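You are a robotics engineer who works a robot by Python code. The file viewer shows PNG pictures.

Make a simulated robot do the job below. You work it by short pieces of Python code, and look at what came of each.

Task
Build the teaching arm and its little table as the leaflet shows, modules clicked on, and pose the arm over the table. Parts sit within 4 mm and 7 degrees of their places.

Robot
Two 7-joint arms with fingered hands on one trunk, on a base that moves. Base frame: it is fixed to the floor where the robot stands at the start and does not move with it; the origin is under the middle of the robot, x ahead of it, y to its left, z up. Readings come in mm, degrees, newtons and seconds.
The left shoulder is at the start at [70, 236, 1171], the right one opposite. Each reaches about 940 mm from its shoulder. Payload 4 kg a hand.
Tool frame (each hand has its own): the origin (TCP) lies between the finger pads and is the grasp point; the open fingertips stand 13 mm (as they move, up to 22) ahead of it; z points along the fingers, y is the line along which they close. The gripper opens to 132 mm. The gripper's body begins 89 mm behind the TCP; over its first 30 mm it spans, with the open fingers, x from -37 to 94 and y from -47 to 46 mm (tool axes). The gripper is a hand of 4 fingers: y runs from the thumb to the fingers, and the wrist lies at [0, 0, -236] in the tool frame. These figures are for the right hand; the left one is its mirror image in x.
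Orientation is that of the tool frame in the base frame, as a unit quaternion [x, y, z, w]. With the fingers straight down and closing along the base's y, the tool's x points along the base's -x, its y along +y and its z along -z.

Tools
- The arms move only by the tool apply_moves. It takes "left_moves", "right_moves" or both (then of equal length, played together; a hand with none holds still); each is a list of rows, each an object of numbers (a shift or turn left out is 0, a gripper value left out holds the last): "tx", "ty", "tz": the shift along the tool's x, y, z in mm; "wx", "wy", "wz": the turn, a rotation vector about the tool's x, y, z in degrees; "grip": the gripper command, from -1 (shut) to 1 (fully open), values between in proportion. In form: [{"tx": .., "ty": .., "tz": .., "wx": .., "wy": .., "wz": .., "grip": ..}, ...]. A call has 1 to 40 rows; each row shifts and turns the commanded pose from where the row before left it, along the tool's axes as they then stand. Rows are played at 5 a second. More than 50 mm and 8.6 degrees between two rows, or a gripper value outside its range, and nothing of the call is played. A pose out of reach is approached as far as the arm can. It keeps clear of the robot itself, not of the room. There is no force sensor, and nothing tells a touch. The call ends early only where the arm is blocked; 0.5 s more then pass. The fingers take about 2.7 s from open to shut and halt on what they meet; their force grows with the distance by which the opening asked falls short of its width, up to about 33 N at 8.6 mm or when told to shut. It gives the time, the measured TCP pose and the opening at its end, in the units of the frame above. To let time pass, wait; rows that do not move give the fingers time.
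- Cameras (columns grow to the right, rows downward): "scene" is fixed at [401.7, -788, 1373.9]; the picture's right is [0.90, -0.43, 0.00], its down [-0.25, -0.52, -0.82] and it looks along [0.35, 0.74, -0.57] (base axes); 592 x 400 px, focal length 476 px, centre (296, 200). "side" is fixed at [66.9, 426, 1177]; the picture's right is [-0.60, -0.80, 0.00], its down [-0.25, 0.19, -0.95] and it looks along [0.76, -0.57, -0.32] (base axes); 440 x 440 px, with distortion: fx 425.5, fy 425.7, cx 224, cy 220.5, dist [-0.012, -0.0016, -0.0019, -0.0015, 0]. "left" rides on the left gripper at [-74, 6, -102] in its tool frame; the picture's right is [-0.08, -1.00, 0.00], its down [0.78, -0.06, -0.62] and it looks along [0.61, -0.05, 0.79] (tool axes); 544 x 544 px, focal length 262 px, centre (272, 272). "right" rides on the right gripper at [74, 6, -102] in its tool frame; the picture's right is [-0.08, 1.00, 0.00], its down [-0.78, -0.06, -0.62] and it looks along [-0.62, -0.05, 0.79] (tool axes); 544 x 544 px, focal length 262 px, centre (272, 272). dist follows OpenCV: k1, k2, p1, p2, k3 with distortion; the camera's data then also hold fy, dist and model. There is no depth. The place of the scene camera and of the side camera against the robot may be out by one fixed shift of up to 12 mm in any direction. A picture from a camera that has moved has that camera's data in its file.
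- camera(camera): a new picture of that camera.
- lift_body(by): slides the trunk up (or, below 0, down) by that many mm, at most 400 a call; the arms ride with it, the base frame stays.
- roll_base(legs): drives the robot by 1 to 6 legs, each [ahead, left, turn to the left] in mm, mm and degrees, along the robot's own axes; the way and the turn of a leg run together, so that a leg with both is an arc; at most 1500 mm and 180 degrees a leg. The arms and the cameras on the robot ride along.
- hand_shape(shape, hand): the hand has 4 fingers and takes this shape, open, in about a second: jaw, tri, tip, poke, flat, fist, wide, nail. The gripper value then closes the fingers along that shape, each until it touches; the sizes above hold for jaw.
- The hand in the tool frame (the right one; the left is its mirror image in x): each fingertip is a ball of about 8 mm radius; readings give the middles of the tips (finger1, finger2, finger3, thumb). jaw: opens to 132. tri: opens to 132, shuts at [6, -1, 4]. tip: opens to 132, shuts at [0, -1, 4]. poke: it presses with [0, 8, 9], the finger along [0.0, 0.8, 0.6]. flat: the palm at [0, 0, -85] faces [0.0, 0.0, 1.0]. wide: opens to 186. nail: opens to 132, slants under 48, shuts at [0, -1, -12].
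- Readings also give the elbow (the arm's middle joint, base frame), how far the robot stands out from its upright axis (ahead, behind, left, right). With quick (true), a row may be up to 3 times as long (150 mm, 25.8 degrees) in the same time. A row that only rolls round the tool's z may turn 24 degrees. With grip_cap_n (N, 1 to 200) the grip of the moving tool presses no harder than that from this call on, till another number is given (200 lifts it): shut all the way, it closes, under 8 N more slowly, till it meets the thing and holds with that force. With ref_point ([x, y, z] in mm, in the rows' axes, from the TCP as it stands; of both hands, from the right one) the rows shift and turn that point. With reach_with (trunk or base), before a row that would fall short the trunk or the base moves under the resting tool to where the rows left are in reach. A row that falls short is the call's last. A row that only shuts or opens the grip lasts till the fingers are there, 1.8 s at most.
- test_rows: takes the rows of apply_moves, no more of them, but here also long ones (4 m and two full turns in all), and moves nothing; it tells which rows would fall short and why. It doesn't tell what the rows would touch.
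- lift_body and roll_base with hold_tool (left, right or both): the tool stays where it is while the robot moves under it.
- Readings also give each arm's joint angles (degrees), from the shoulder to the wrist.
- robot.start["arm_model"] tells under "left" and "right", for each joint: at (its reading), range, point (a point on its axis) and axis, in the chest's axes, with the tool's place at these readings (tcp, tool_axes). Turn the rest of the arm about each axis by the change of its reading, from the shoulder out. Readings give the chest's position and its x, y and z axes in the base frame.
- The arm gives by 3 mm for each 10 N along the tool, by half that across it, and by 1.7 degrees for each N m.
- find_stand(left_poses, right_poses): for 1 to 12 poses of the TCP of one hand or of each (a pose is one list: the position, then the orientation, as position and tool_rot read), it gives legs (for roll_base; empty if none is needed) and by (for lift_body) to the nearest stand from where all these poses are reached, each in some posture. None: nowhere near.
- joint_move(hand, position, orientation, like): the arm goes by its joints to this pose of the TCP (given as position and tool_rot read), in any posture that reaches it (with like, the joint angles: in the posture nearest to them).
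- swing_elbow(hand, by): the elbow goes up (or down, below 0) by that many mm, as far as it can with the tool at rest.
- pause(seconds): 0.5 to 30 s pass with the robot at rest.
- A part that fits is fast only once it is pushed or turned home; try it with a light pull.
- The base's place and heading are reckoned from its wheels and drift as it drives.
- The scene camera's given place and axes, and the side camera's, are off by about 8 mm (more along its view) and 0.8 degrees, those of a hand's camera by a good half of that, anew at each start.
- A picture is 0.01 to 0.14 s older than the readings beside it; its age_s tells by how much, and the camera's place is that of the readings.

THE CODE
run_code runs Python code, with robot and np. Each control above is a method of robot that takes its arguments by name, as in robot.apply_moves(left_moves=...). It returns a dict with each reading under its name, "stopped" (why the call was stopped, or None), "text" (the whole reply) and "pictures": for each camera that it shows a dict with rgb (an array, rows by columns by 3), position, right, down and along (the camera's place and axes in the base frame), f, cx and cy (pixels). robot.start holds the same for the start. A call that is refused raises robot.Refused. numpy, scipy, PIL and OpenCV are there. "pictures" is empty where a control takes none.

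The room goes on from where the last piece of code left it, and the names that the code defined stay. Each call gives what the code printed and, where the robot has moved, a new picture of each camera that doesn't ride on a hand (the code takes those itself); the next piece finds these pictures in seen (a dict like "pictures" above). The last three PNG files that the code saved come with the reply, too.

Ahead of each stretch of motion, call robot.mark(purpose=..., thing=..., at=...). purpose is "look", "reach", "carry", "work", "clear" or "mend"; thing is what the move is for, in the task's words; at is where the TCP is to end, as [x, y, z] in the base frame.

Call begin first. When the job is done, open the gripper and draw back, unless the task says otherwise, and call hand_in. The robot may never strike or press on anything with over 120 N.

Request:
begin()

```text
The code runs in /workdir/runs/start0.
time: 0.0
left_position: [458.9, 157.3, 1026.5]
left_tool_rot: [0.0, 1.0, 0.001, -0.001]
left_gripper_width: 131.9
left_shape: jaw
left_fingertips: [[-22.8, 74.6, 4.8], [-0.4, 74.0, 5.3], [23.3, 73.7, 4.2], [0.4, -76.4, 3.6]]
left_joint angles: [126.8, 35.7, -105.2, 115.6, -83.7, 29.5, -102.4]
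left_elbow: [315.2, 410.6, 1345.2]
right_position: [482.3, -285.1, 1008.5]
right_tool_rot: [0.001, 1.0, 0.0, -0.001]
right_gripper_width: 131.7
right_shape: jaw
right_fingertips: [[23.1, 73.8, 4.0], [0.0, 74.4, 4.8], [-23.2, 74.3, 5.1], [-0.2, -75.6, 4.7]]
right_joint angles: [133.1, 48.6, -120.0, 112.0, -83.8, 26.5, 57.5]
right_elbow: [262.2, -480.4, 1331.7]
trunk travel left (down, up): [-650.0, 290.0]
robot x, y, heading: [-1.3, -2.8, -0.1]
stands out: [559.0, 288.0, 485.0, 559.0]
chest position: [3.2, 0.0, 1169.3]
chest axes: [[1.0, 0.0, -0.0033], [0.0, 1.0, 0.0004], [0.0033, -0.0004, 1.0]]
at 0 s; pictures: scene, side
```

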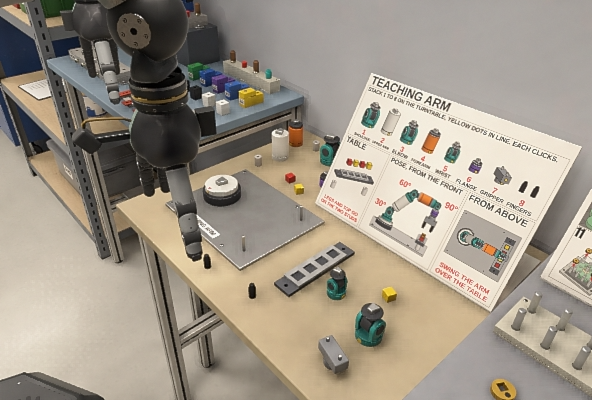

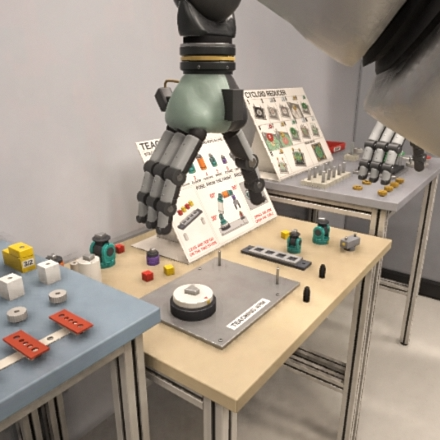

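```python
from PIL import Image
import json
def save(p,name,scale=1,box=None):
    im=Image.fromarray(p['rgb'])
    if box: im=im.crop(box)
    im=im.resize((int(im.width*scale),int(im.height*scale)),Image.LANCZOS); im.save(name)
S={}
for c in ['scene','side','left','right']:
    r=robot.camera(camera=c); S[c]=r['pictures'][c]
    print(c,{k:v for k,v in S[c].items() if k!='rgb'})
print(r['text'])
save(S['scene'],'a.png',4,(300,60,592,330))
save(S['left'],'l.png',2); save(S['right'],'r.png',2)
print(robot.start['arm_model'])
```

```text
scene {'position': array([ 401.7, -788. , 1373.9]), 'right': array([ 0.9029, -0.4298,  0.    ]), 'down': array([-0.2466, -0.518 , -0.8191]), 'along': array([ 0.3521,  0.7395, -0.5737]), 'f': 475.7, 'cx': 296.0, 'cy': 200.0, 'age_s': 0.04}
side {'position': array([  66.9,  426. , 1177. ]), 'right': array([-0.6014, -0.7989,  0.    ]), 'down': array([-0.2549,  0.1918, -0.9478]), 'along': array([ 0.7572, -0.57  , -0.319 ]), 'f': 425.5, 'cx': 224.0, 'cy': 220.5, 'fy': 425.7, 'dist': array([-0.012 , -0.0016, -0.0019, -0.0015,  0.    ]), 'model': 'radial', 'age_s': 0.021}
left {'position': array([ 533.1,  162.4, 1128.4]), 'right': array([ 7.670e-02, -9.971e-01,  1.000e-04]), 'down': array([-0.7832, -0.0603,  0.6188]), 'along': array([-0.617 , -0.0475, -0.7856]), 'f': 262.3, 'cx': 272.0, 'cy': 272.0, 'age_s': 0.042}
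right {'position': array([ 407.5, -278.7, 1111.2]), 'right': array([0.0792, 0.9968, 0.0017]), 'down': array([ 0.7855, -0.0635,  0.6155]), 'along': array([ 0.6137, -0.0474, -0.7881]), 'f': 262.3, 'cx': 272.0, 'cy': 272.0, 'age_s': 0.042}
taken
{'left': {'at': [126.82, 35.66, -105.17, 115.55, -83.68, 29.54, -102.44], 'range': [[-66.0, 170.0], [-23.0, 147.0], [-147.0, 147.0], [2.0, 144.0], [-84.0, 84.0], [-115.0, 115.0], [-172.0, 172.0]], 'point': [[66.1, 162.8, 0.4], [66.1, 236.0, 0.4], [133.7, 296.8, 51.3], [310.5, 413.9, 174.3], [412.1, 151.2, 163.7], [450.2, 159.4, 95.6], [450.5, 159.4, 40.6]], 'axis': [[0.0, -1.0, 0.0004], [-0.602, 0.0003, 0.7985], [-0.6488, -0.5831, -0.4889], [0.4592, 0.2123, -0.8626], [-0.8471, -0.1879, -0.4972], [-0.2155, 0.9765, -0.0019], [-0.0051, 0.0008, 1.0]], 'slides': [False, False, False, False, False, False, False], 'tcp': [451.4, 159.2, -140.7], 'tool_axes': [[-1.0, 0.0, -0.0051], [0.0, 1.0, -0.0008], [0.0051, -0.0008, -1.0]]}, 'right': {'at': [133.11, 48.61, -120.0, 112.04, -83.77, 26.54, 57.53], 'range': [[-66.0, 170.0], [-23.0, 147.0], [-147.0, 147.0], [2.0, 144.0], [-84.0, 84.0], [-115.0, 115.0], [-172.0, 172.0]], 'point': [[66.1, -161.8, 0.6], [66.1, -235.0, 0.6], [116.2, -313.2, 47.9], [258.8, -477.6, 160.8], [443.7, -265.1, 148.4], [473.6, -284.0, 78.4], [473.9, -284.1, 23.4]], 'axis': [[0.0, -1.0, 0.0004], [0.6859, -0.0003, -0.7277], [0.4811, -0.7501, 0.4538], [-0.321, 0.331, 0.8874], [0.7521, -0.4804, 0.4512], [0.5374, 0.8434, 0.0022], [0.0053, -0.0008, -1.0]], 'slides': [False, False, False, False, False, False, False], 'tcp': [474.9, -284.2, -158.0], 'tool_axes': [[-1.0, 0.0006, -0.0053], [0.0006, 1.0, -0.0008], [0.0053, -0.0008, -1.0]]}}
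at 0 s; pictures: a.png, l.png, r.png
```

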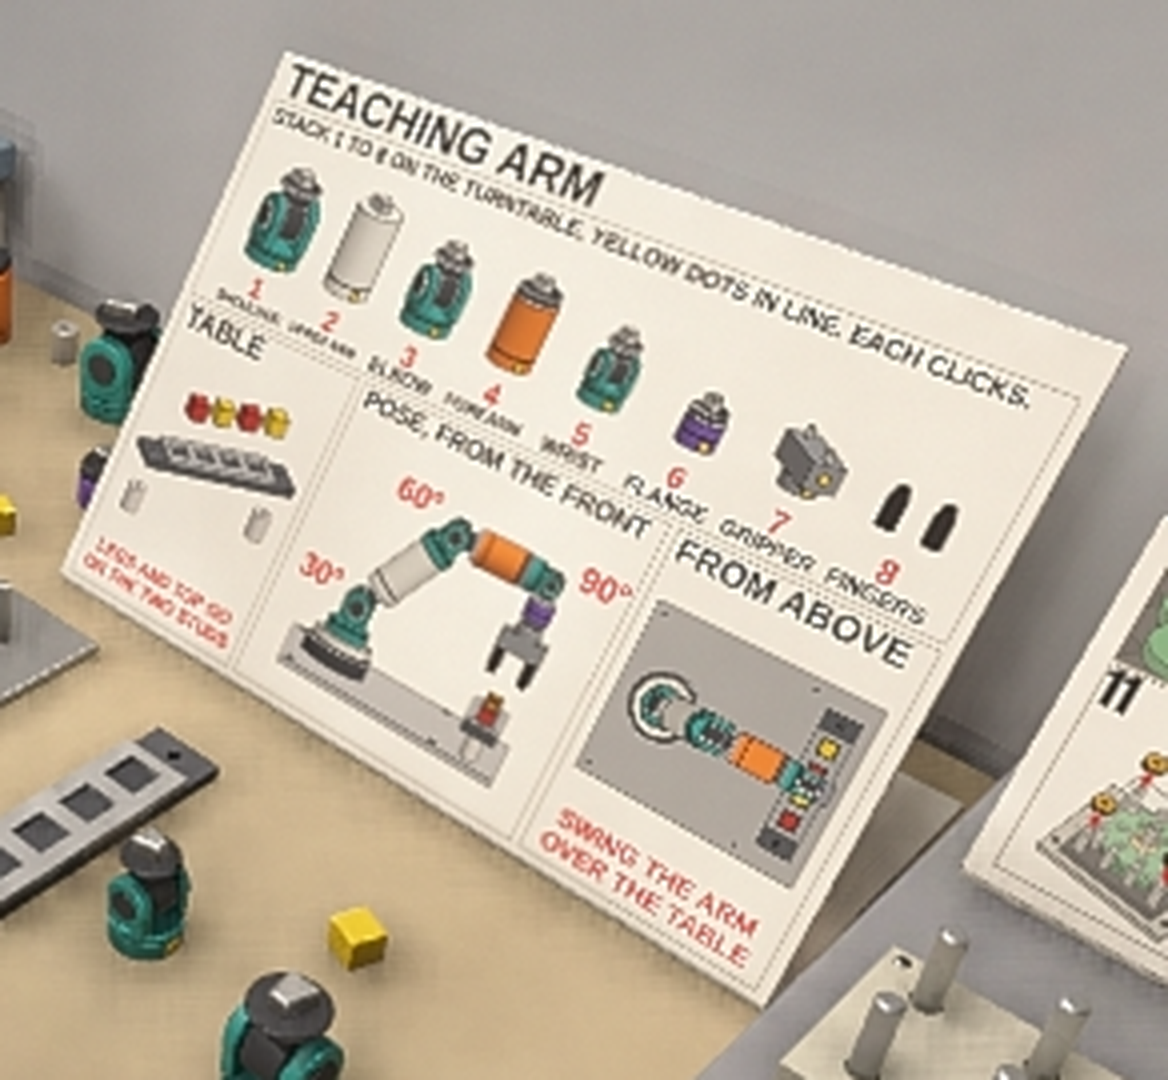

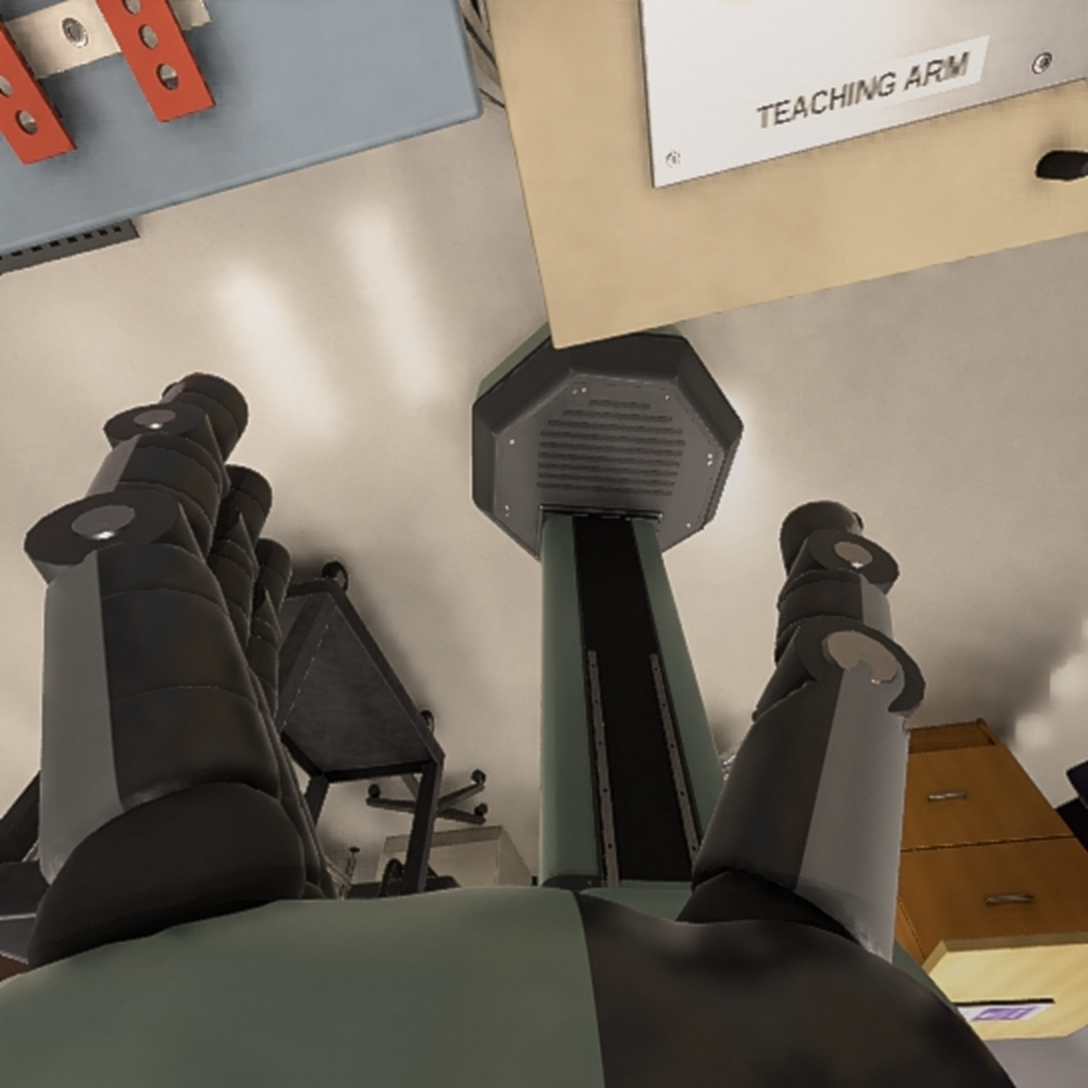

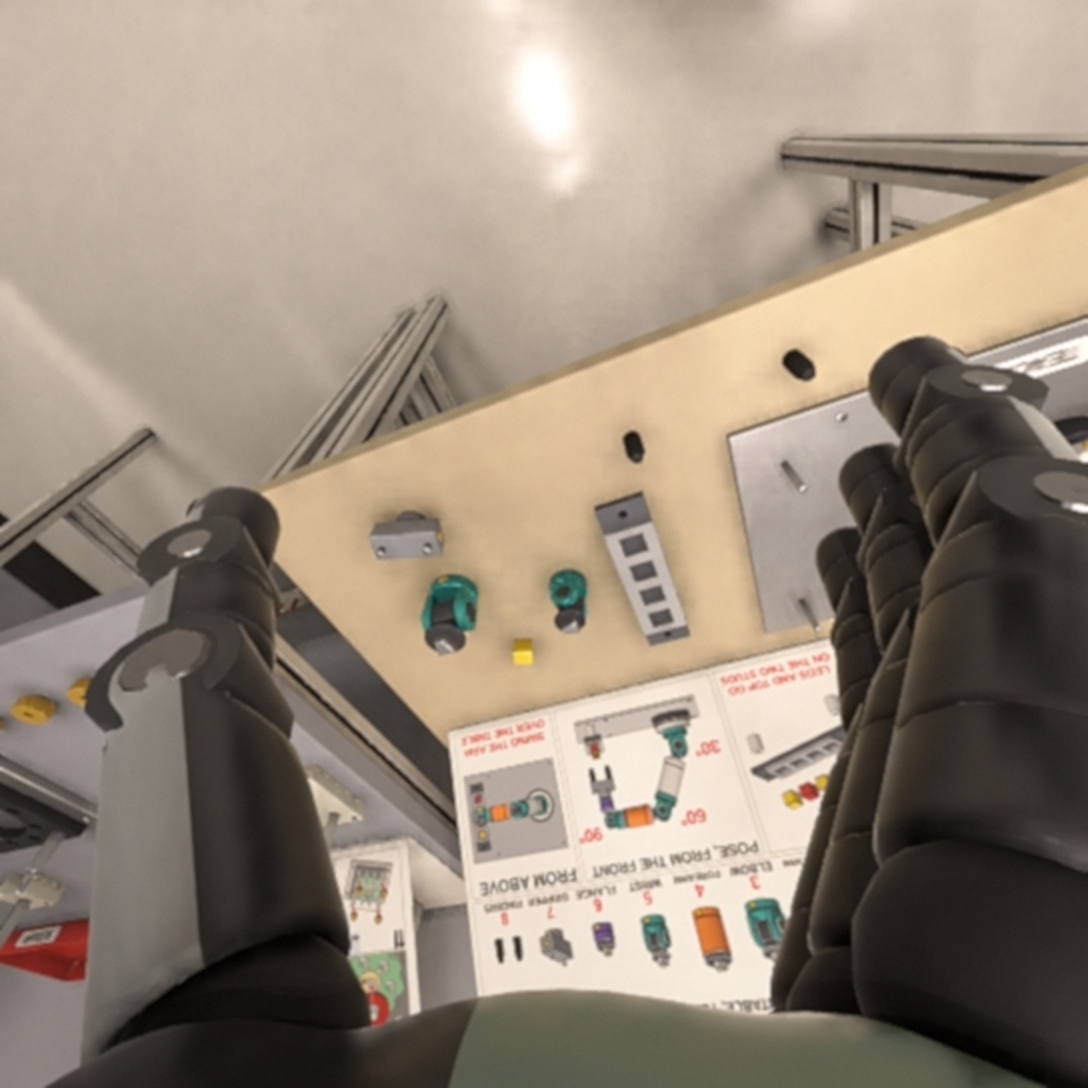

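```python
save(S['scene'],'a.png',5,(160,110,400,300))
save(S['scene'],'b.png',6,(230,230,420,390))
save(S['side'],'c.png',4,(60,190,380,370))
```

```text
at 0 s; pictures: a.png, b.png, c.png
```

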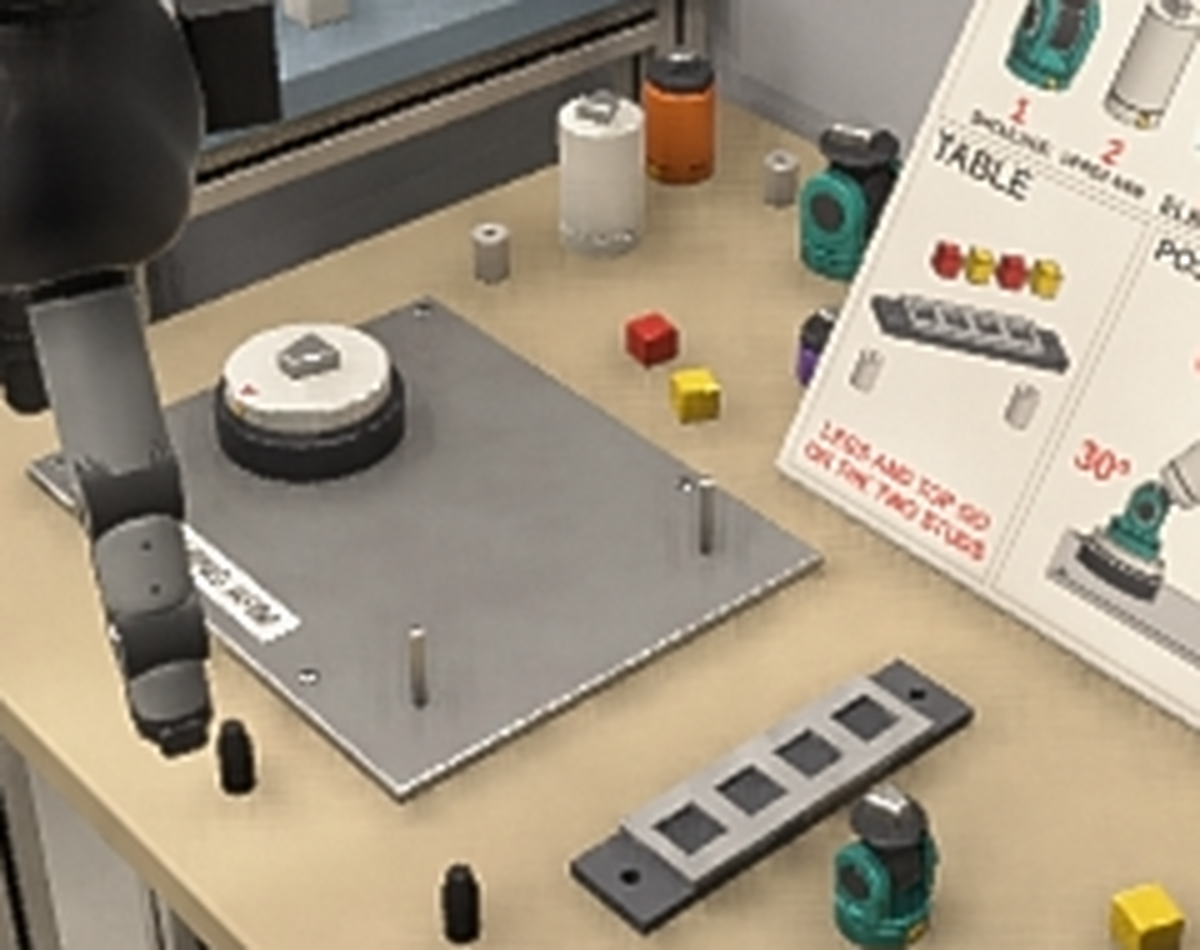

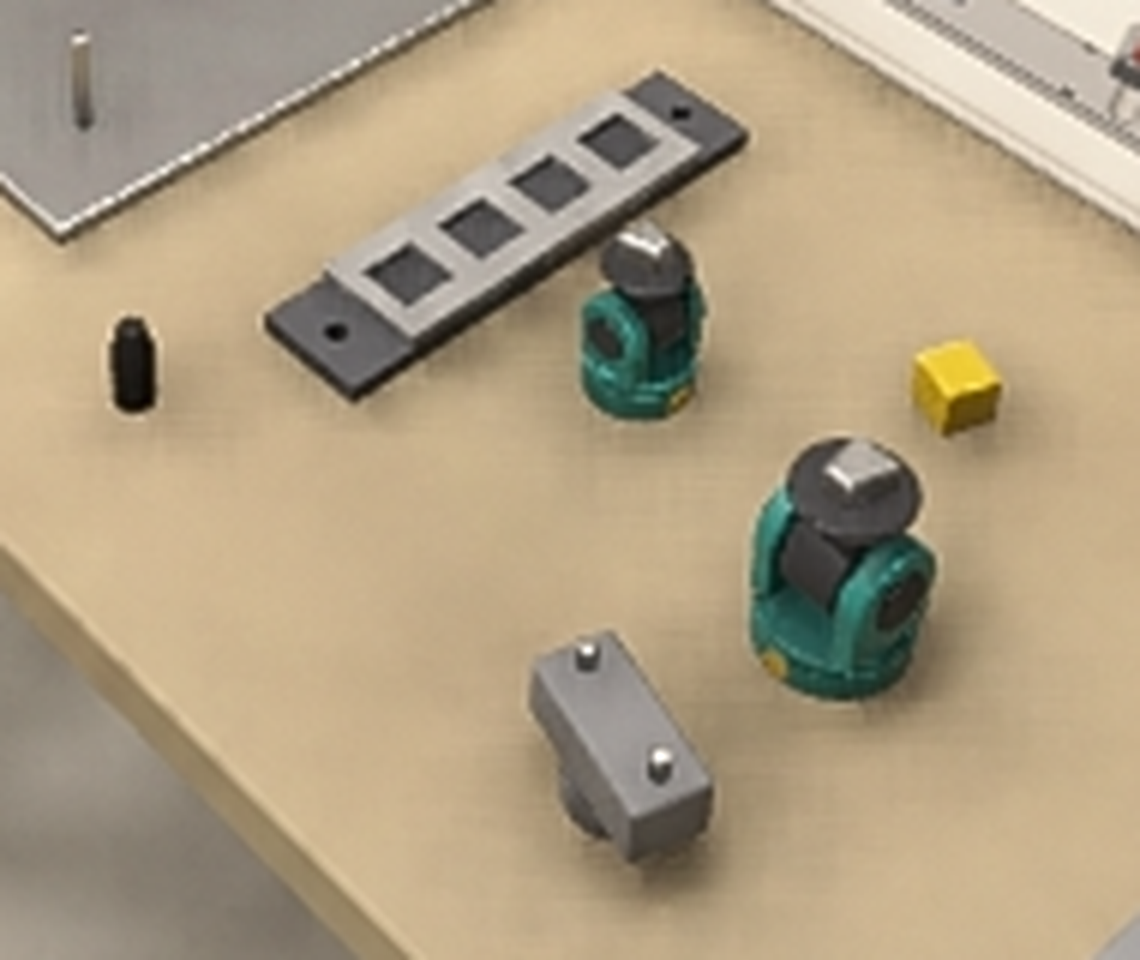

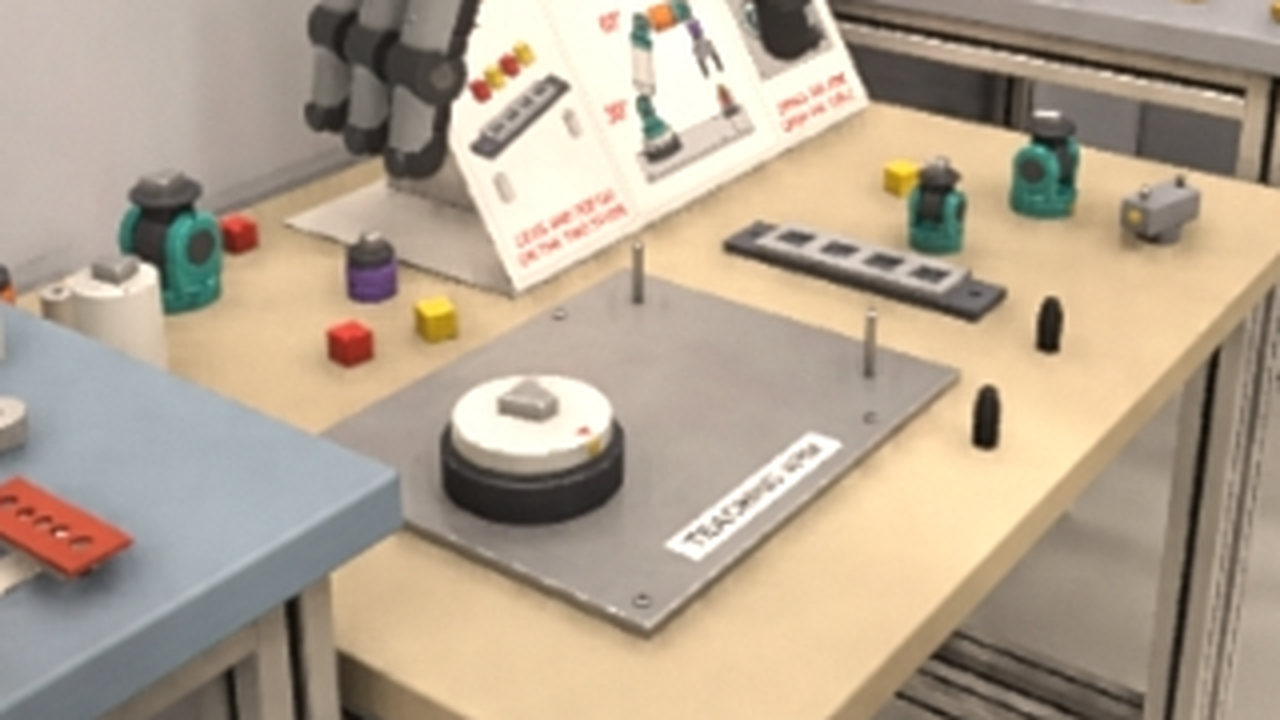

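```python
import cv2
src=np.float32([[300+287/4,60+52/4],[300+1128/4,60+347/4],[300+765/4,60+1005/4],[300+62/4,60+573/4]])-0.5
W,H=1500,1050
Hm=cv2.getPerspectiveTransform(src,np.float32([[0,0],[W,0],[W,H],[0,H]]))
Image.fromarray(cv2.warpPerspective(S['scene']['rgb'],Hm,(W,H),flags=cv2.INTER_LANCZOS4)).save('a.png')
im=Image.fromarray(S['right']['rgb']).crop((215,310,430,505)).rotate(180).resize((1290,1170),Image.LANCZOS); im.save('b.png')
save(S['right'],'c.png',5,(170,160,430,345))
```

```text
at 0 s; pictures: a.png, b.png, c.png
```

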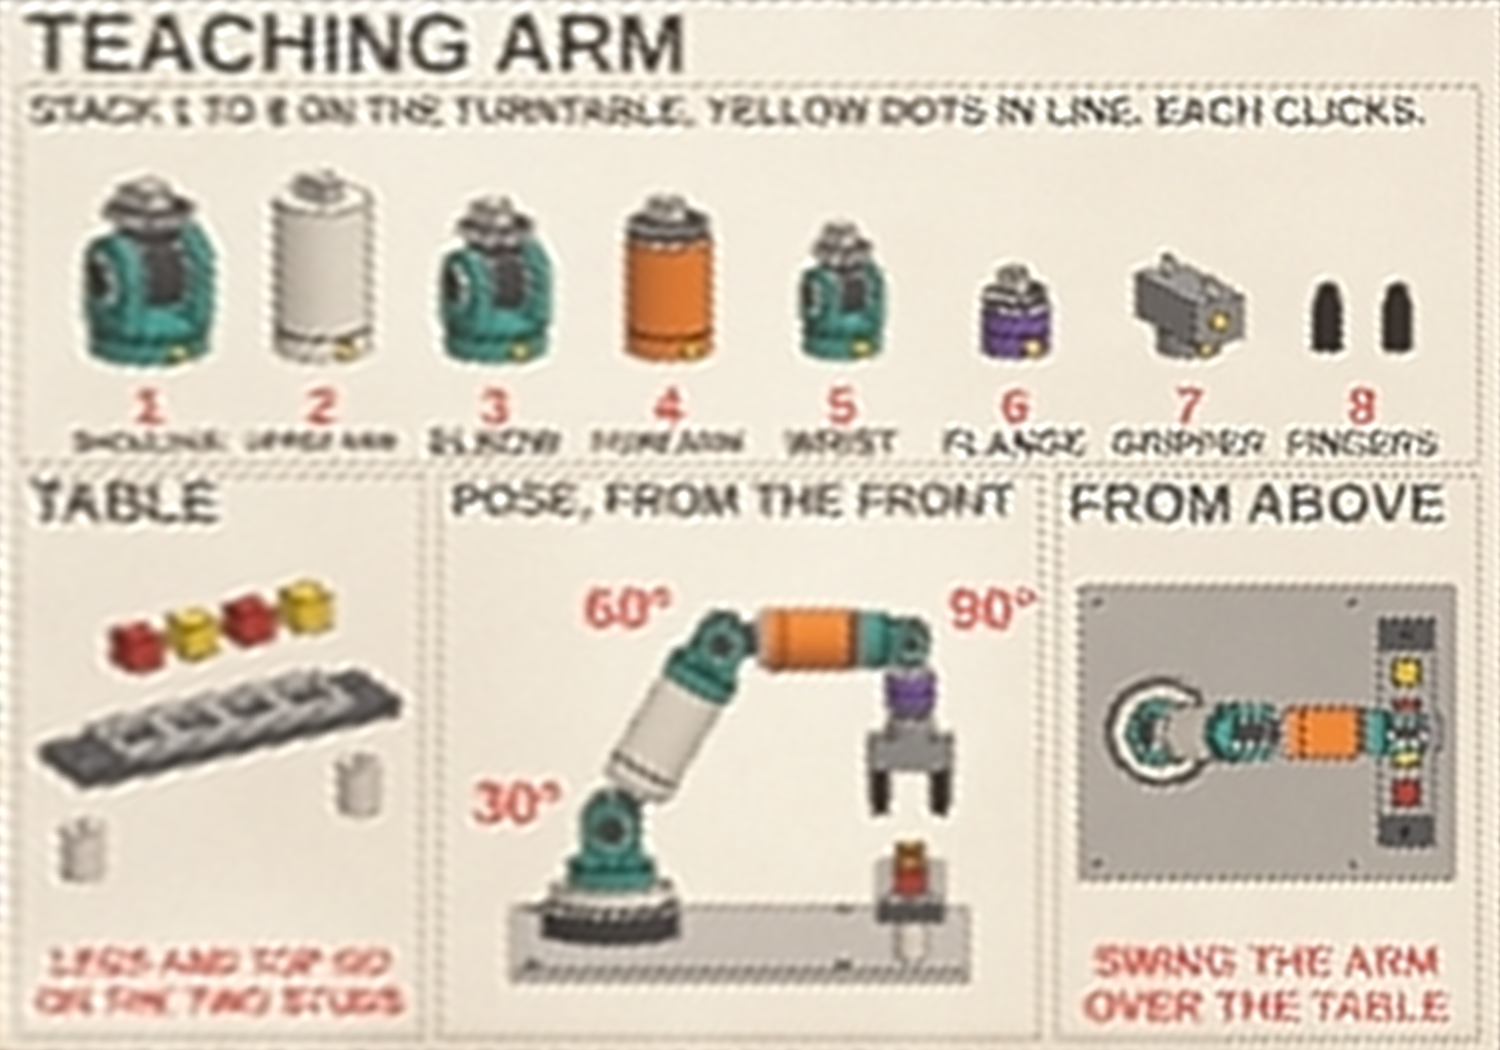

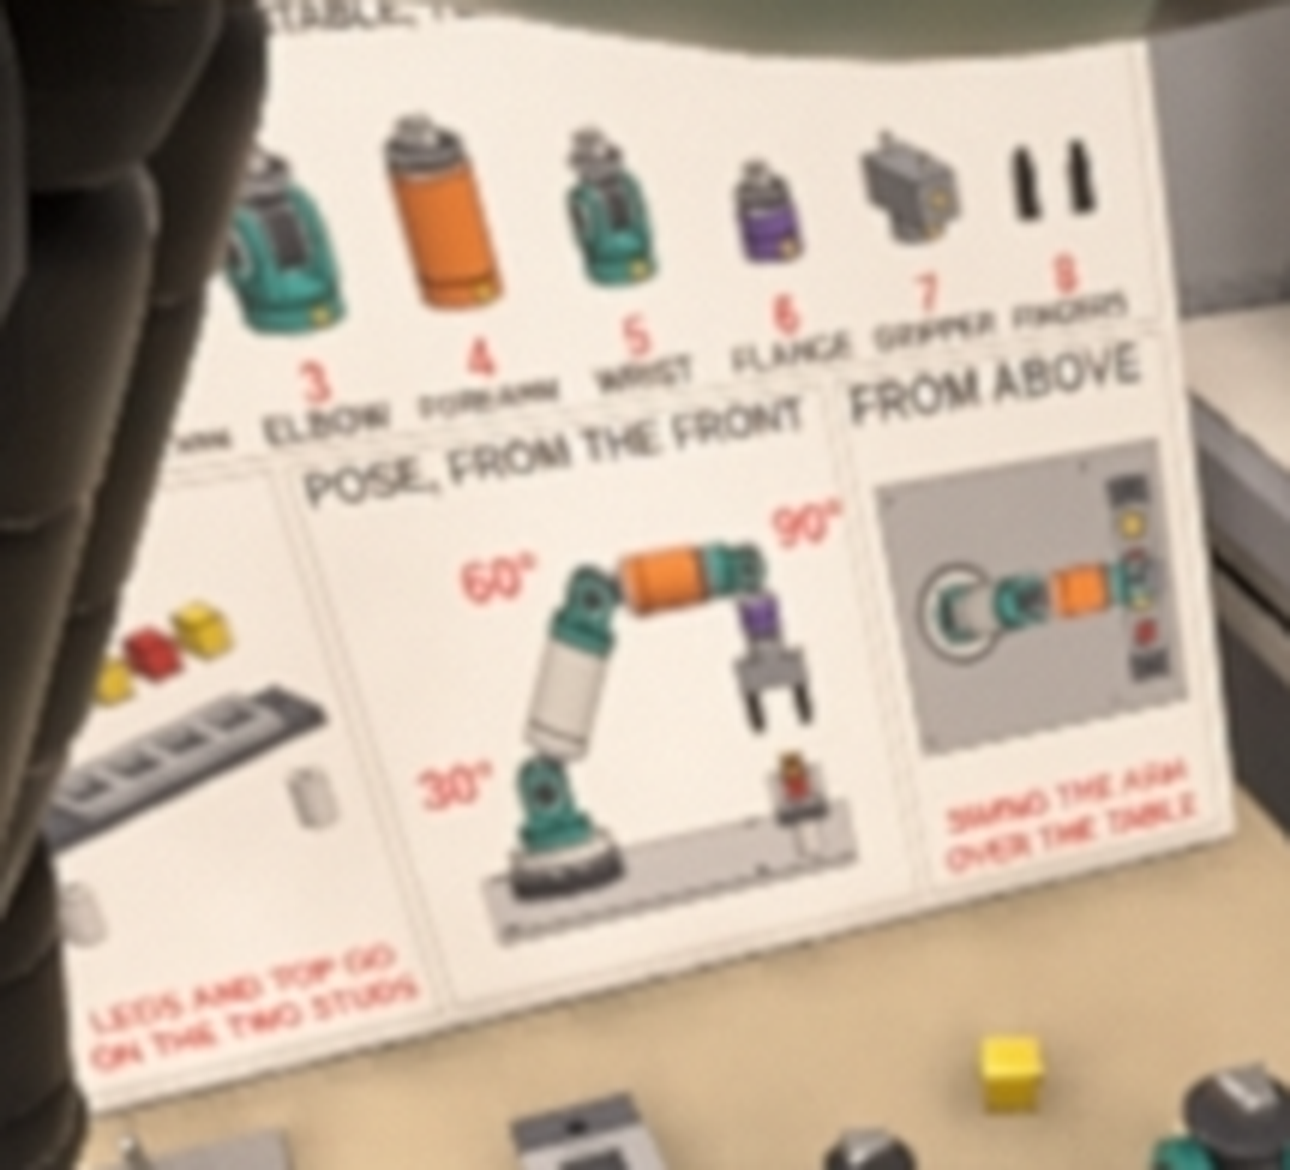

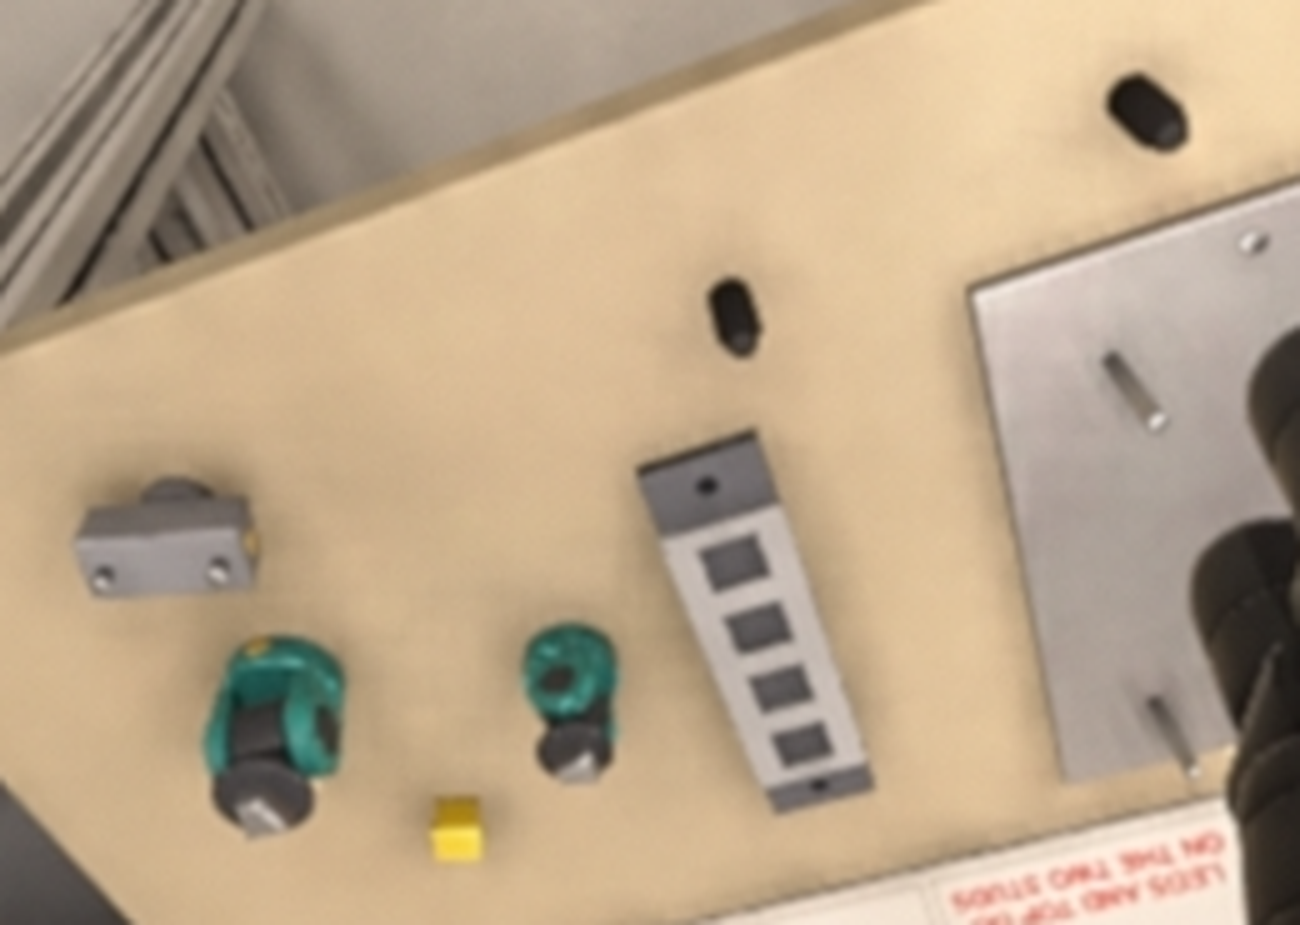

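```python
from scipy.spatial.transform import Rotation as Rot
from scipy.optimize import least_squares
np.set_printoptions(precision=1,suppress=True,linewidth=160)
IM={}   # name -> (camera, pic)
for c in S: IM[c+'0']=(c,S[c])
CAL={c:np.zeros(6) for c in S}
def campose(n,cal=None):
    cal=cal or CAL
    c,p=IM[n]
    R=np.array([p['right'],p['down'],p['along']]).T
    U,_,Vt=np.linalg.svd(R); R=U@Vt
    d=cal[c]
    return p['position']+R@d[:3], R@Rot.from_rotvec(np.radians(d[3:])).as_matrix()
def proj(n,X,cal=None):
    c,p=IM[n]; t,R=campose(n,cal)
    q=(np.atleast_2d(X)-t)@R
    x=q[:,0]/q[:,2]; y=q[:,1]/q[:,2]
    if 'dist' in p:
        k1,k2,p1,p2,k3=p['dist']; r2=x*x+y*y; k=1+k1*r2+k2*r2*r2
        x,y=x*k+2*p1*x*y+p2*(r2+2*x*x), y*k+p1*(r2+2*y*y)+2*p2*x*y
    uv=np.stack([p['f']*x+p['cx'],p.get('fy',p['f'])*y+p['cy']],1)
    return uv[0] if np.ndim(X)==1 else uv
def ray(n,uv):
    c,p=IM[n]; t,R=campose(n)
    x=(uv[0]-p['cx'])/p['f']; y=(uv[1]-p['cy'])/p.get('fy',p['f'])
    if 'dist' in p:
        x0,y0=x,y
        for _ in range(8):
            k1,k2,p1,p2,k3=p['dist']; r2=x*x+y*y; k=1+k1*r2+k2*r2*r2
            x,y=(x0-2*p1*x*y-p2*(r2+2*x*x))/k,(y0-p1*(r2+2*y*y)-2*p2*x*y)/k
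    d=R@np.array([x,y,1.]); return t,d/np.linalg.norm(d)
def onz(n,uv,z):
    t,d=ray(n,uv); return t+d*(z-t[2])/d[2]
def tri(obs):
    A=np.zeros((3,3)); b=np.zeros(3)
    for n,uv in obs.items():
        t,d=ray(n,uv); M=np.eye(3)-np.outer(d,d); A+=M; b+=M@t
    return np.linalg.solve(A,b)
OBS={}
def add(n,box,s,**pts):
    for k,v in pts.items(): OBS.setdefault(k,{})[n]=np.array([box[0]+v[0]/s,box[1]+v[1]/s])
add('scene0',(160,110),5,cNR=(402,795),cFR=(822,560),cFL=(428,296),cNL=(27,466),sNt=(417,632),sNb=(420,703),sFt=(706,483),sFb=(707,551),scNR=(308,677),scFR=(686,484),scFL=(422,309),hN=(630,877),hF=(917,694),fAt=(233,726),fBt=(460,872),red1=(652,339),yel1=(696,395),tt=(310,352))
add('scene0',(230,230),6,yel2=(957,386),gp1=(660,758),gp2=(587,650))
add('side0',(60,190),4,cNR=(958,373),cFR=(625,268),cNL=(648,628),sNt=(871,312),sNb=(869,375),sFt=(638,244),sFb=(638,301),scNR=(870,417),scFR=(560,314),scNL=(643,600),hN=(976,293),fAt=(988,388),fBt=(1051,298),red1=(350,343),yel1=(436,319),yel2=(902,177),tt=(528,393),gp1=(1181,177),gp2=(1143,187))
add('right0',(170,160),5,cNR=(972,293),cFR=(1062,782),sNt=(1157,421),sNb=(1112,358),sFt=(1193,771),sFb=(1155,702),scNR=(1253,241),hN=(707,486),hF=(820,786),fAt=(1170,133),fBt=(742,343),yel2=(457,829),gp1=(102,581),gp2=(218,571))
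add('left0',(0,0),2,cNL=(655,186),scNL=(673,158),scNR=(1042,63),tNL=(555,348))
add('side0',(0,0),1,tNL=(237,403)); add('scene0',(0,0),1,tNL=(116,207))
PT={}
SAMEZ=[['cNR','cFR','cNL','sNb','sFb'],['scNR','scFR','scNL'],['sNt','sFt'],['hN','hF'],['fAt','fBt'],['red1','yel1','yel2'],['gp1','gp2']]
EXTRA=[]
def BA(verbose=True):
    keys=[k for k in OBS if len(OBS[k])>=2]; cams=list(CAL)
    x0=np.concatenate([CAL[c] for c in cams]+[tri(OBS[k]) for k in keys])
    byim={}
    for i,k in enumerate(keys):
        for n,uv in OBS[k].items(): byim.setdefault(n,[]).append((i,uv))
    byim={n:(np.array([a for a,b in v]),np.array([b for a,b in v])) for n,v in byim.items()}
    def f(x):
        cal={c:x[6*i:6*i+6] for i,c in enumerate(cams)}; P=x[6*len(cams):].reshape(-1,3); r=[]
        for n,(ii,uv) in byim.items(): r.append(((proj(n,P[ii],cal)-uv)/0.5).ravel())
        for c in cams:
            s=np.array([8,8,10,.6,.6,.6]) if c in('scene','side') else np.array([3,3,4,.35,.35,.35])
            r.append(cal[c]/s)
        for g in SAMEZ:
            z=np.array([P[keys.index(k),2] for k in g if k in keys])
            if len(z)>1: r.append((z-z.mean())/0.4)
        D={k:P[i] for i,k in enumerate(keys)}
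        for e in EXTRA: r.append(np.ravel(e(cal,D)))
        return np.concatenate(r)
    s=least_squares(f,x0,loss='soft_l1',f_scale=2)
    for i,c in enumerate(cams): CAL[c]=s.x[6*i:6*i+6]
    P=s.x[6*len(cams):].reshape(-1,3)
    for i,k in enumerate(keys):
        PT[k]=P[i]
        if verbose: print(k,P[i],{n:round(float(np.linalg.norm(proj(n,P[i])-uv)),1) for n,uv in OBS[k].items()})
    for c in cams: print(c,np.round(CAL[c],2).tolist())
BA()
```

```text
cNR [ 589.5 -164.   768.1] {'scene0': 0.4, 'side0': 0.7, 'right0': 0.1}
cFR [ 796.5 -103.3  768.3] {'scene0': 0.3, 'side0': 0.5, 'right0': 0.3}
cNL [511.6  95.1 768.4] {'scene0': 0.3, 'side0': 0.2, 'left0': 0.2}
sNt [ 612.9 -121.6  804.4] {'scene0': 0.2, 'side0': 0.1, 'right0': 0.1}
sNb [ 612.9 -121.1  768.6] {'scene0': 0.2, 'side0': 0.6, 'right0': 0.3}
sFt [753.3 -79.7 804.3] {'scene0': 0.0, 'side0': 0.1, 'right0': 0.1}
sFb [754.9 -79.1 768.6] {'scene0': 0.1, 'side0': 0.6, 'right0': 0.6}
scNR [578.4 -90.3 770.3] {'scene0': 0.1, 'side0': 0.1, 'right0': 0.2, 'left0': 0.1}
scFR [765.9 -35.1 770.3] {'scene0': 0.1, 'side0': 0.1}
hN [ 647.8 -238.5  769.8] {'scene0': 0.1, 'side0': 0.4, 'right0': 0.3}
hF [ 788.9 -194.9  769.8] {'scene0': 0.1, 'right0': 0.1}
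fAt [ 538.7 -128.9  790.4] {'scene0': 0.3, 'side0': 0.2, 'right0': 0.4}
fBt [ 587.8 -231.5  790.4] {'scene0': 0.1, 'side0': 0.2, 'right0': 0.2}
red1 [800.5  75.  771.5] {'scene0': 0.1, 'side0': 0.0}
yel1 [798.9  23.9 771.4] {'scene0': 0.1, 'side0': 0.1}
tt [634.5  69.9 811.1] {'scene0': 0.2, 'side0': 0.2}
yel2 [ 800.5 -333.   771.4] {'scene0': 0.0, 'side0': 0.1, 'right0': 0.0}
gp1 [ 649.2 -424.   797.1] {'scene0': 0.1, 'side0': 0.3, 'right0': 0.1}
gp2 [ 648.8 -388.2  797. ] {'scene0': 0.2, 'side0': 0.6, 'right0': 0.2}
scNL [525.2  87.9 770.3] {'side0': 0.3, 'left0': 0.2}
tNL [412.7 143.4 756.1] {'left0': 0.2, 'side0': 0.2, 'scene0': 0.1}
scene [-3.4, -1.6, 5.3, -0.08, 0.33, -0.85]
side [-1.95, 4.5, -12.56, -0.56, 0.17, -0.01]
left [0.84, 2.42, -1.16, -0.08, 0.19, 0.05]
right [-0.43, 0.84, 5.68, 0.18, -0.3, 0.03]
at 0 s; pictures: none, as the robot has not moved
```

```python
from PIL import ImageDraw
def crop(n,box,s,name,marks=None,grid=True,lines=None):
    p=IM[n][1]
    im=Image.fromarray(p['rgb']).crop(box); im=im.resize((int(im.width*s),int(im.height*s)),Image.BICUBIC)
    d=ImageDraw.Draw(im)
    if marks is not None:
        for X in marks:
            u=(proj(n,np.array(X,float))-box[:2])*s
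            d.ellipse([u[0]-2,u[1]-2,u[0]+2,u[1]+2],fill=(255,0,255))
    if lines is not None:
        for L in lines:
            u=(proj(n,np.array(L,float))-box[:2])*s
            d.line([tuple(a) for a in u],fill=(255,0,255),width=1)
    if name: im.save(name)
    return im
crop('scene0',(245,112,345,200),12,'a.png')
crop('side0',(55,222,185,290),10,'b.png')
crop('scene0',(195,165,255,215),18,'c.png')
```

```text
at 0 s; pictures: a.png, b.png, c.png
```

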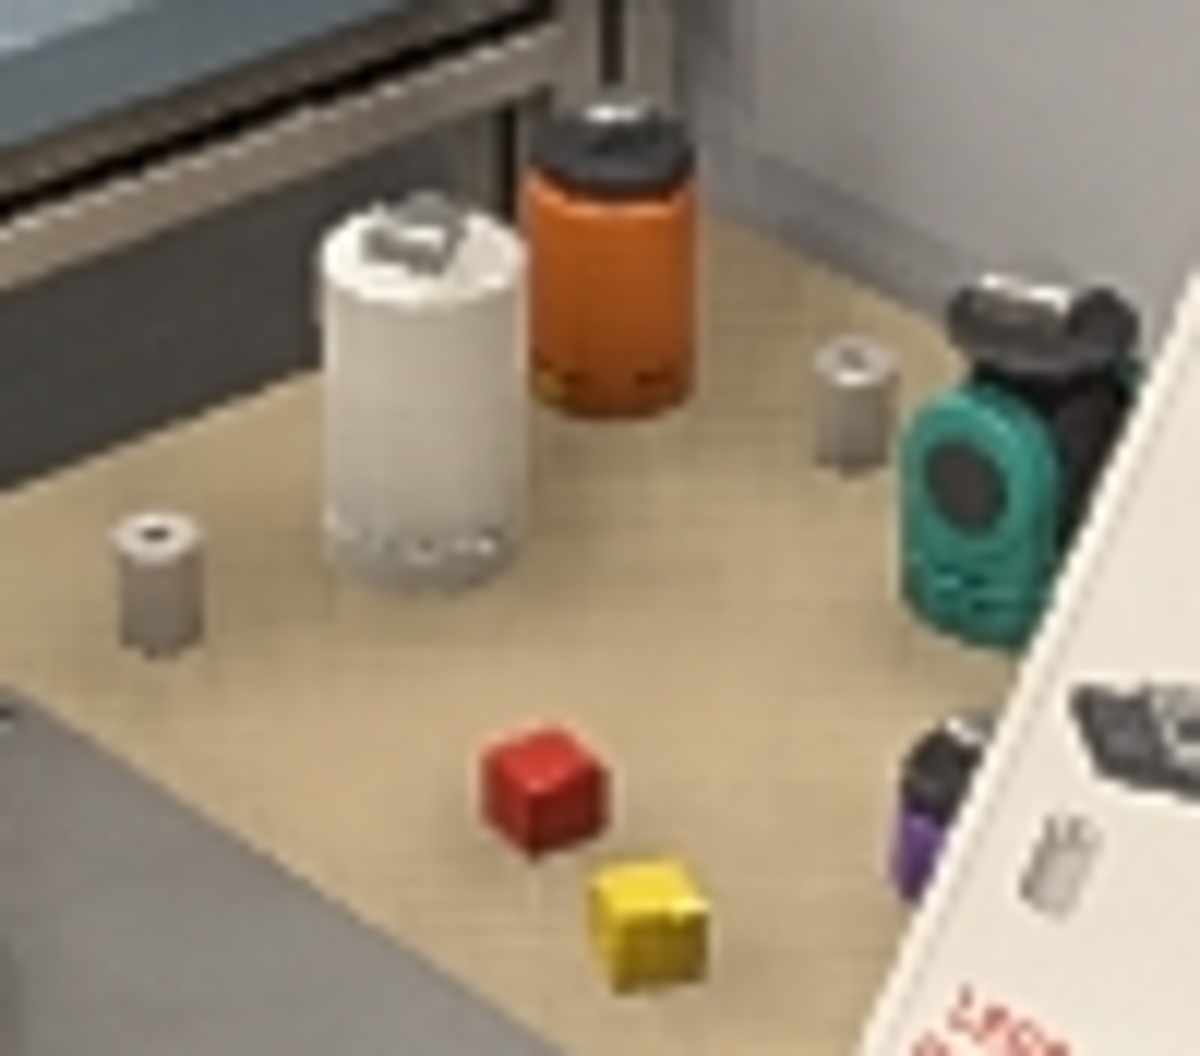

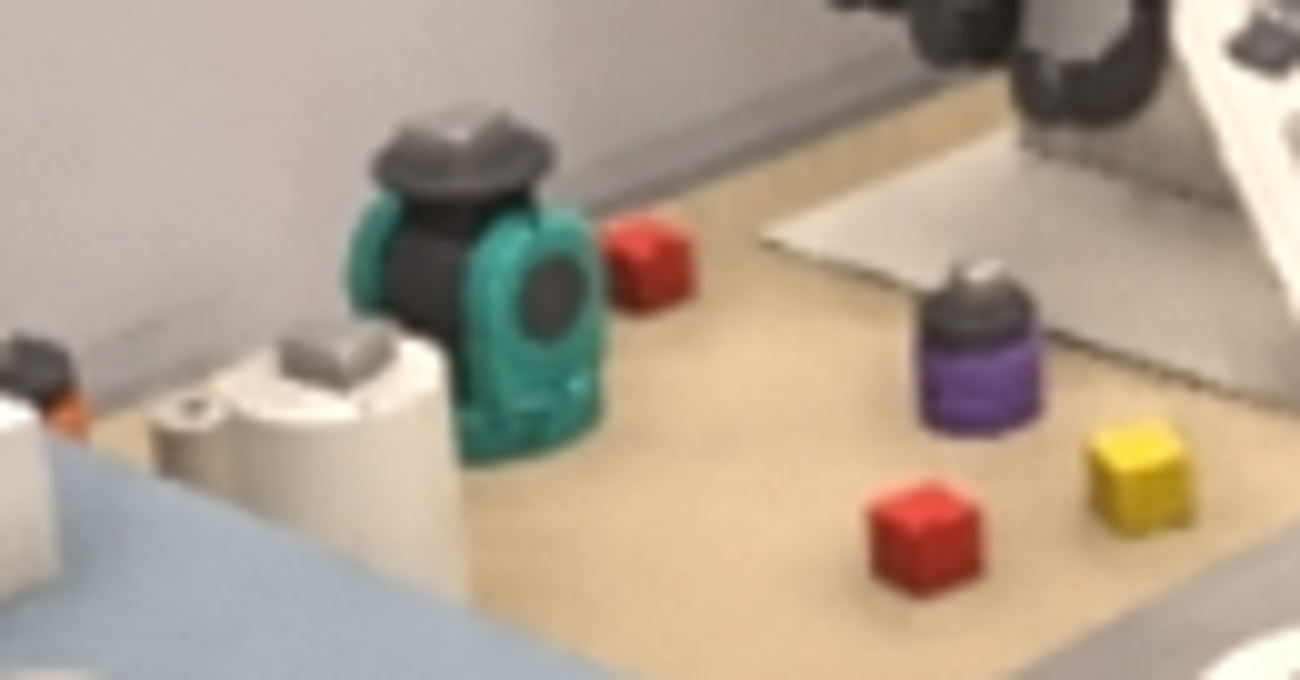

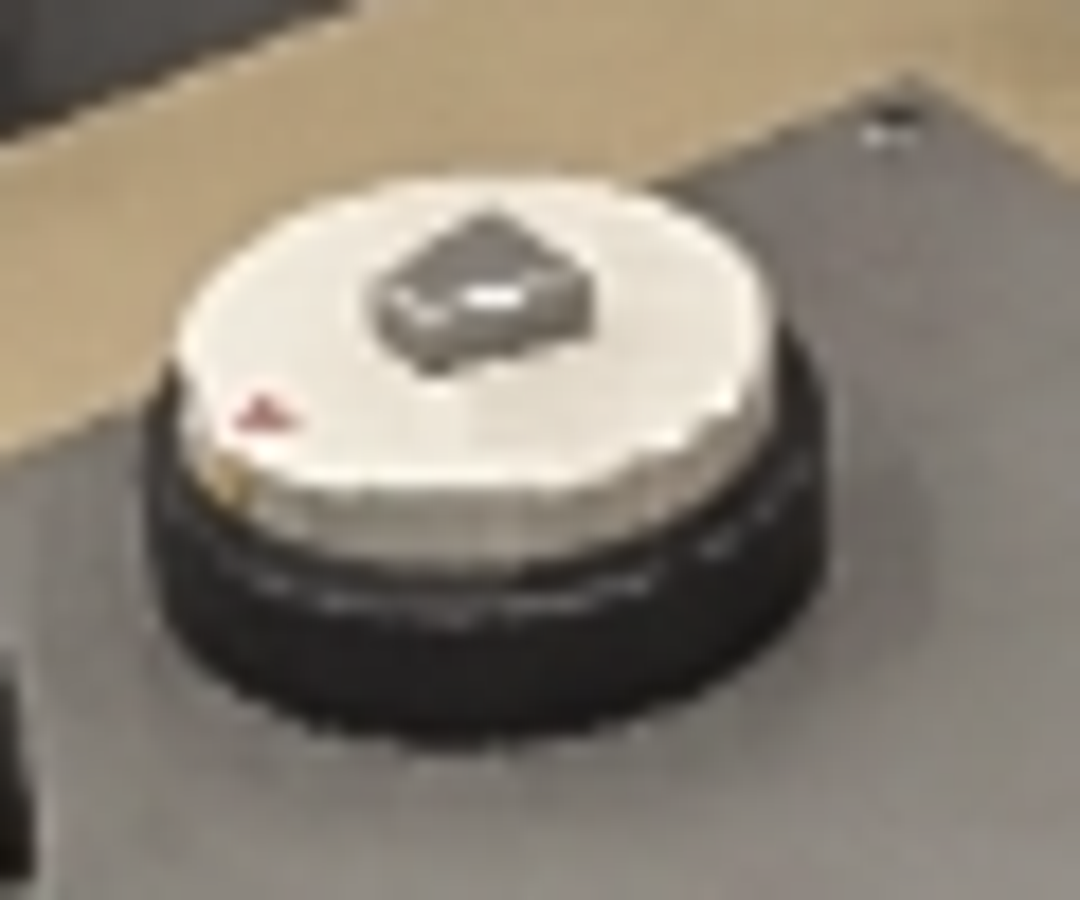

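```python
add('scene0',(245,112),12,m2t=(418,225),m1t=(1040,292),L2t=(853,360),m4t=(615,112),L1t=(156,535),m6t=(968,725))
add('side0',(55,222),10,m2t=(338,340),m1t=(460,120),L2t=(195,408),m6t=(980,268),red2=(647,264))
add('scene0',(230,230),6,m3t=(862,462),m5t=(645,238))
add('side0',(60,190),4,m3t=(1048,114),m5t=(940,160))
add('right0',(170,160),5,m3t=(260,818),m5t=(578,768))
BA(False)
for k in ['m1t','m2t','m3t','m5t','m6t','L2t']: print(k,PT[k])
print('L1',onz('scene0',OBS['L1t']['scene0'],PT['L2t'][2]))
print('red2',onz('side0',OBS['red2']['side0'],771.4))
print('m4 base',onz('scene0',(245+610/12,112+378/12),763.4))
def sc(box,s,*p): return np.array(box)+np.array(p)/s
print('tt dot',onz('scene0',sc((195,165),18,263,412),803),onz('side0',sc((60,190),4,584,431),803), tri({'scene0':sc((195,165),18,263,415),'side0':sc((60,190),4,584,431)}))
# leaflet corners
for nm,a,b in [('BL',sc((300,60),4,62,573),sc((60,190),4,517,292)),('BR',sc((300,60),4,765,1005),sc((60,190),4,868,105)),('TL',sc((300,60),4,287,52),(136,139))]:
    print(nm,tri({'scene0':a,'side0':np.array(b)}))
print('blue corner',tri({'side0':np.array([159,307.5]),'left0':np.array([240,56])}))
print('blue far corner scene',onz('scene0',(304,97),880),'near',onz('scene0',(48,60),880))
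print('table corners',onz('side0',(392,238),763),onz('side0',(277,214),763))
crop('side0',(110,120,330,300),5,'a.png'); crop('side0',(160,275,225,325),16,'b.png')
```

```text
scene [-3.23, -0.25, 6.02, 0.01, 0.3, -0.84]
side [-2.69, 4.79, -11.92, -0.54, 0.23, -0.07]
left [0.81, 2.66, -1.21, -0.09, 0.19, 0.06]
right [-0.45, 0.95, 5.56, 0.2, -0.29, 0.02]
m1t [930.1 117.8 834.8]
m2t [821.8 186.1 838.8]
m3t [ 726.4 -386.2  826.3]
m5t [ 721.6 -283.9  817.4]
m6t [865.5  25.1 798.5]
L2t [923.8 185.3 786.2]
L1 [758.4 175.5 786.2]
red2 [973.6  59.5 771.4]
m4 base [890.8 237.6 763.4]
tt dot [603.8  64.3 803. ] [603.6  60.9 803. ] [602.9  61.7 804. ]
BL [809.6 -35.5 767.3]
BR [ 936.3 -432.3  766.1]
TL [ 950.4    7.3 1030.6]
blue corner [535.9 187.4 860.7]
blue far corner scene [924.5 263.4 880. ] near [334.4 823.6 880. ]
table corners [ 624.7 -556.2  763. ] [ 956.8 -453.   763. ]
at 0 s; pictures: a.png, b.png
```

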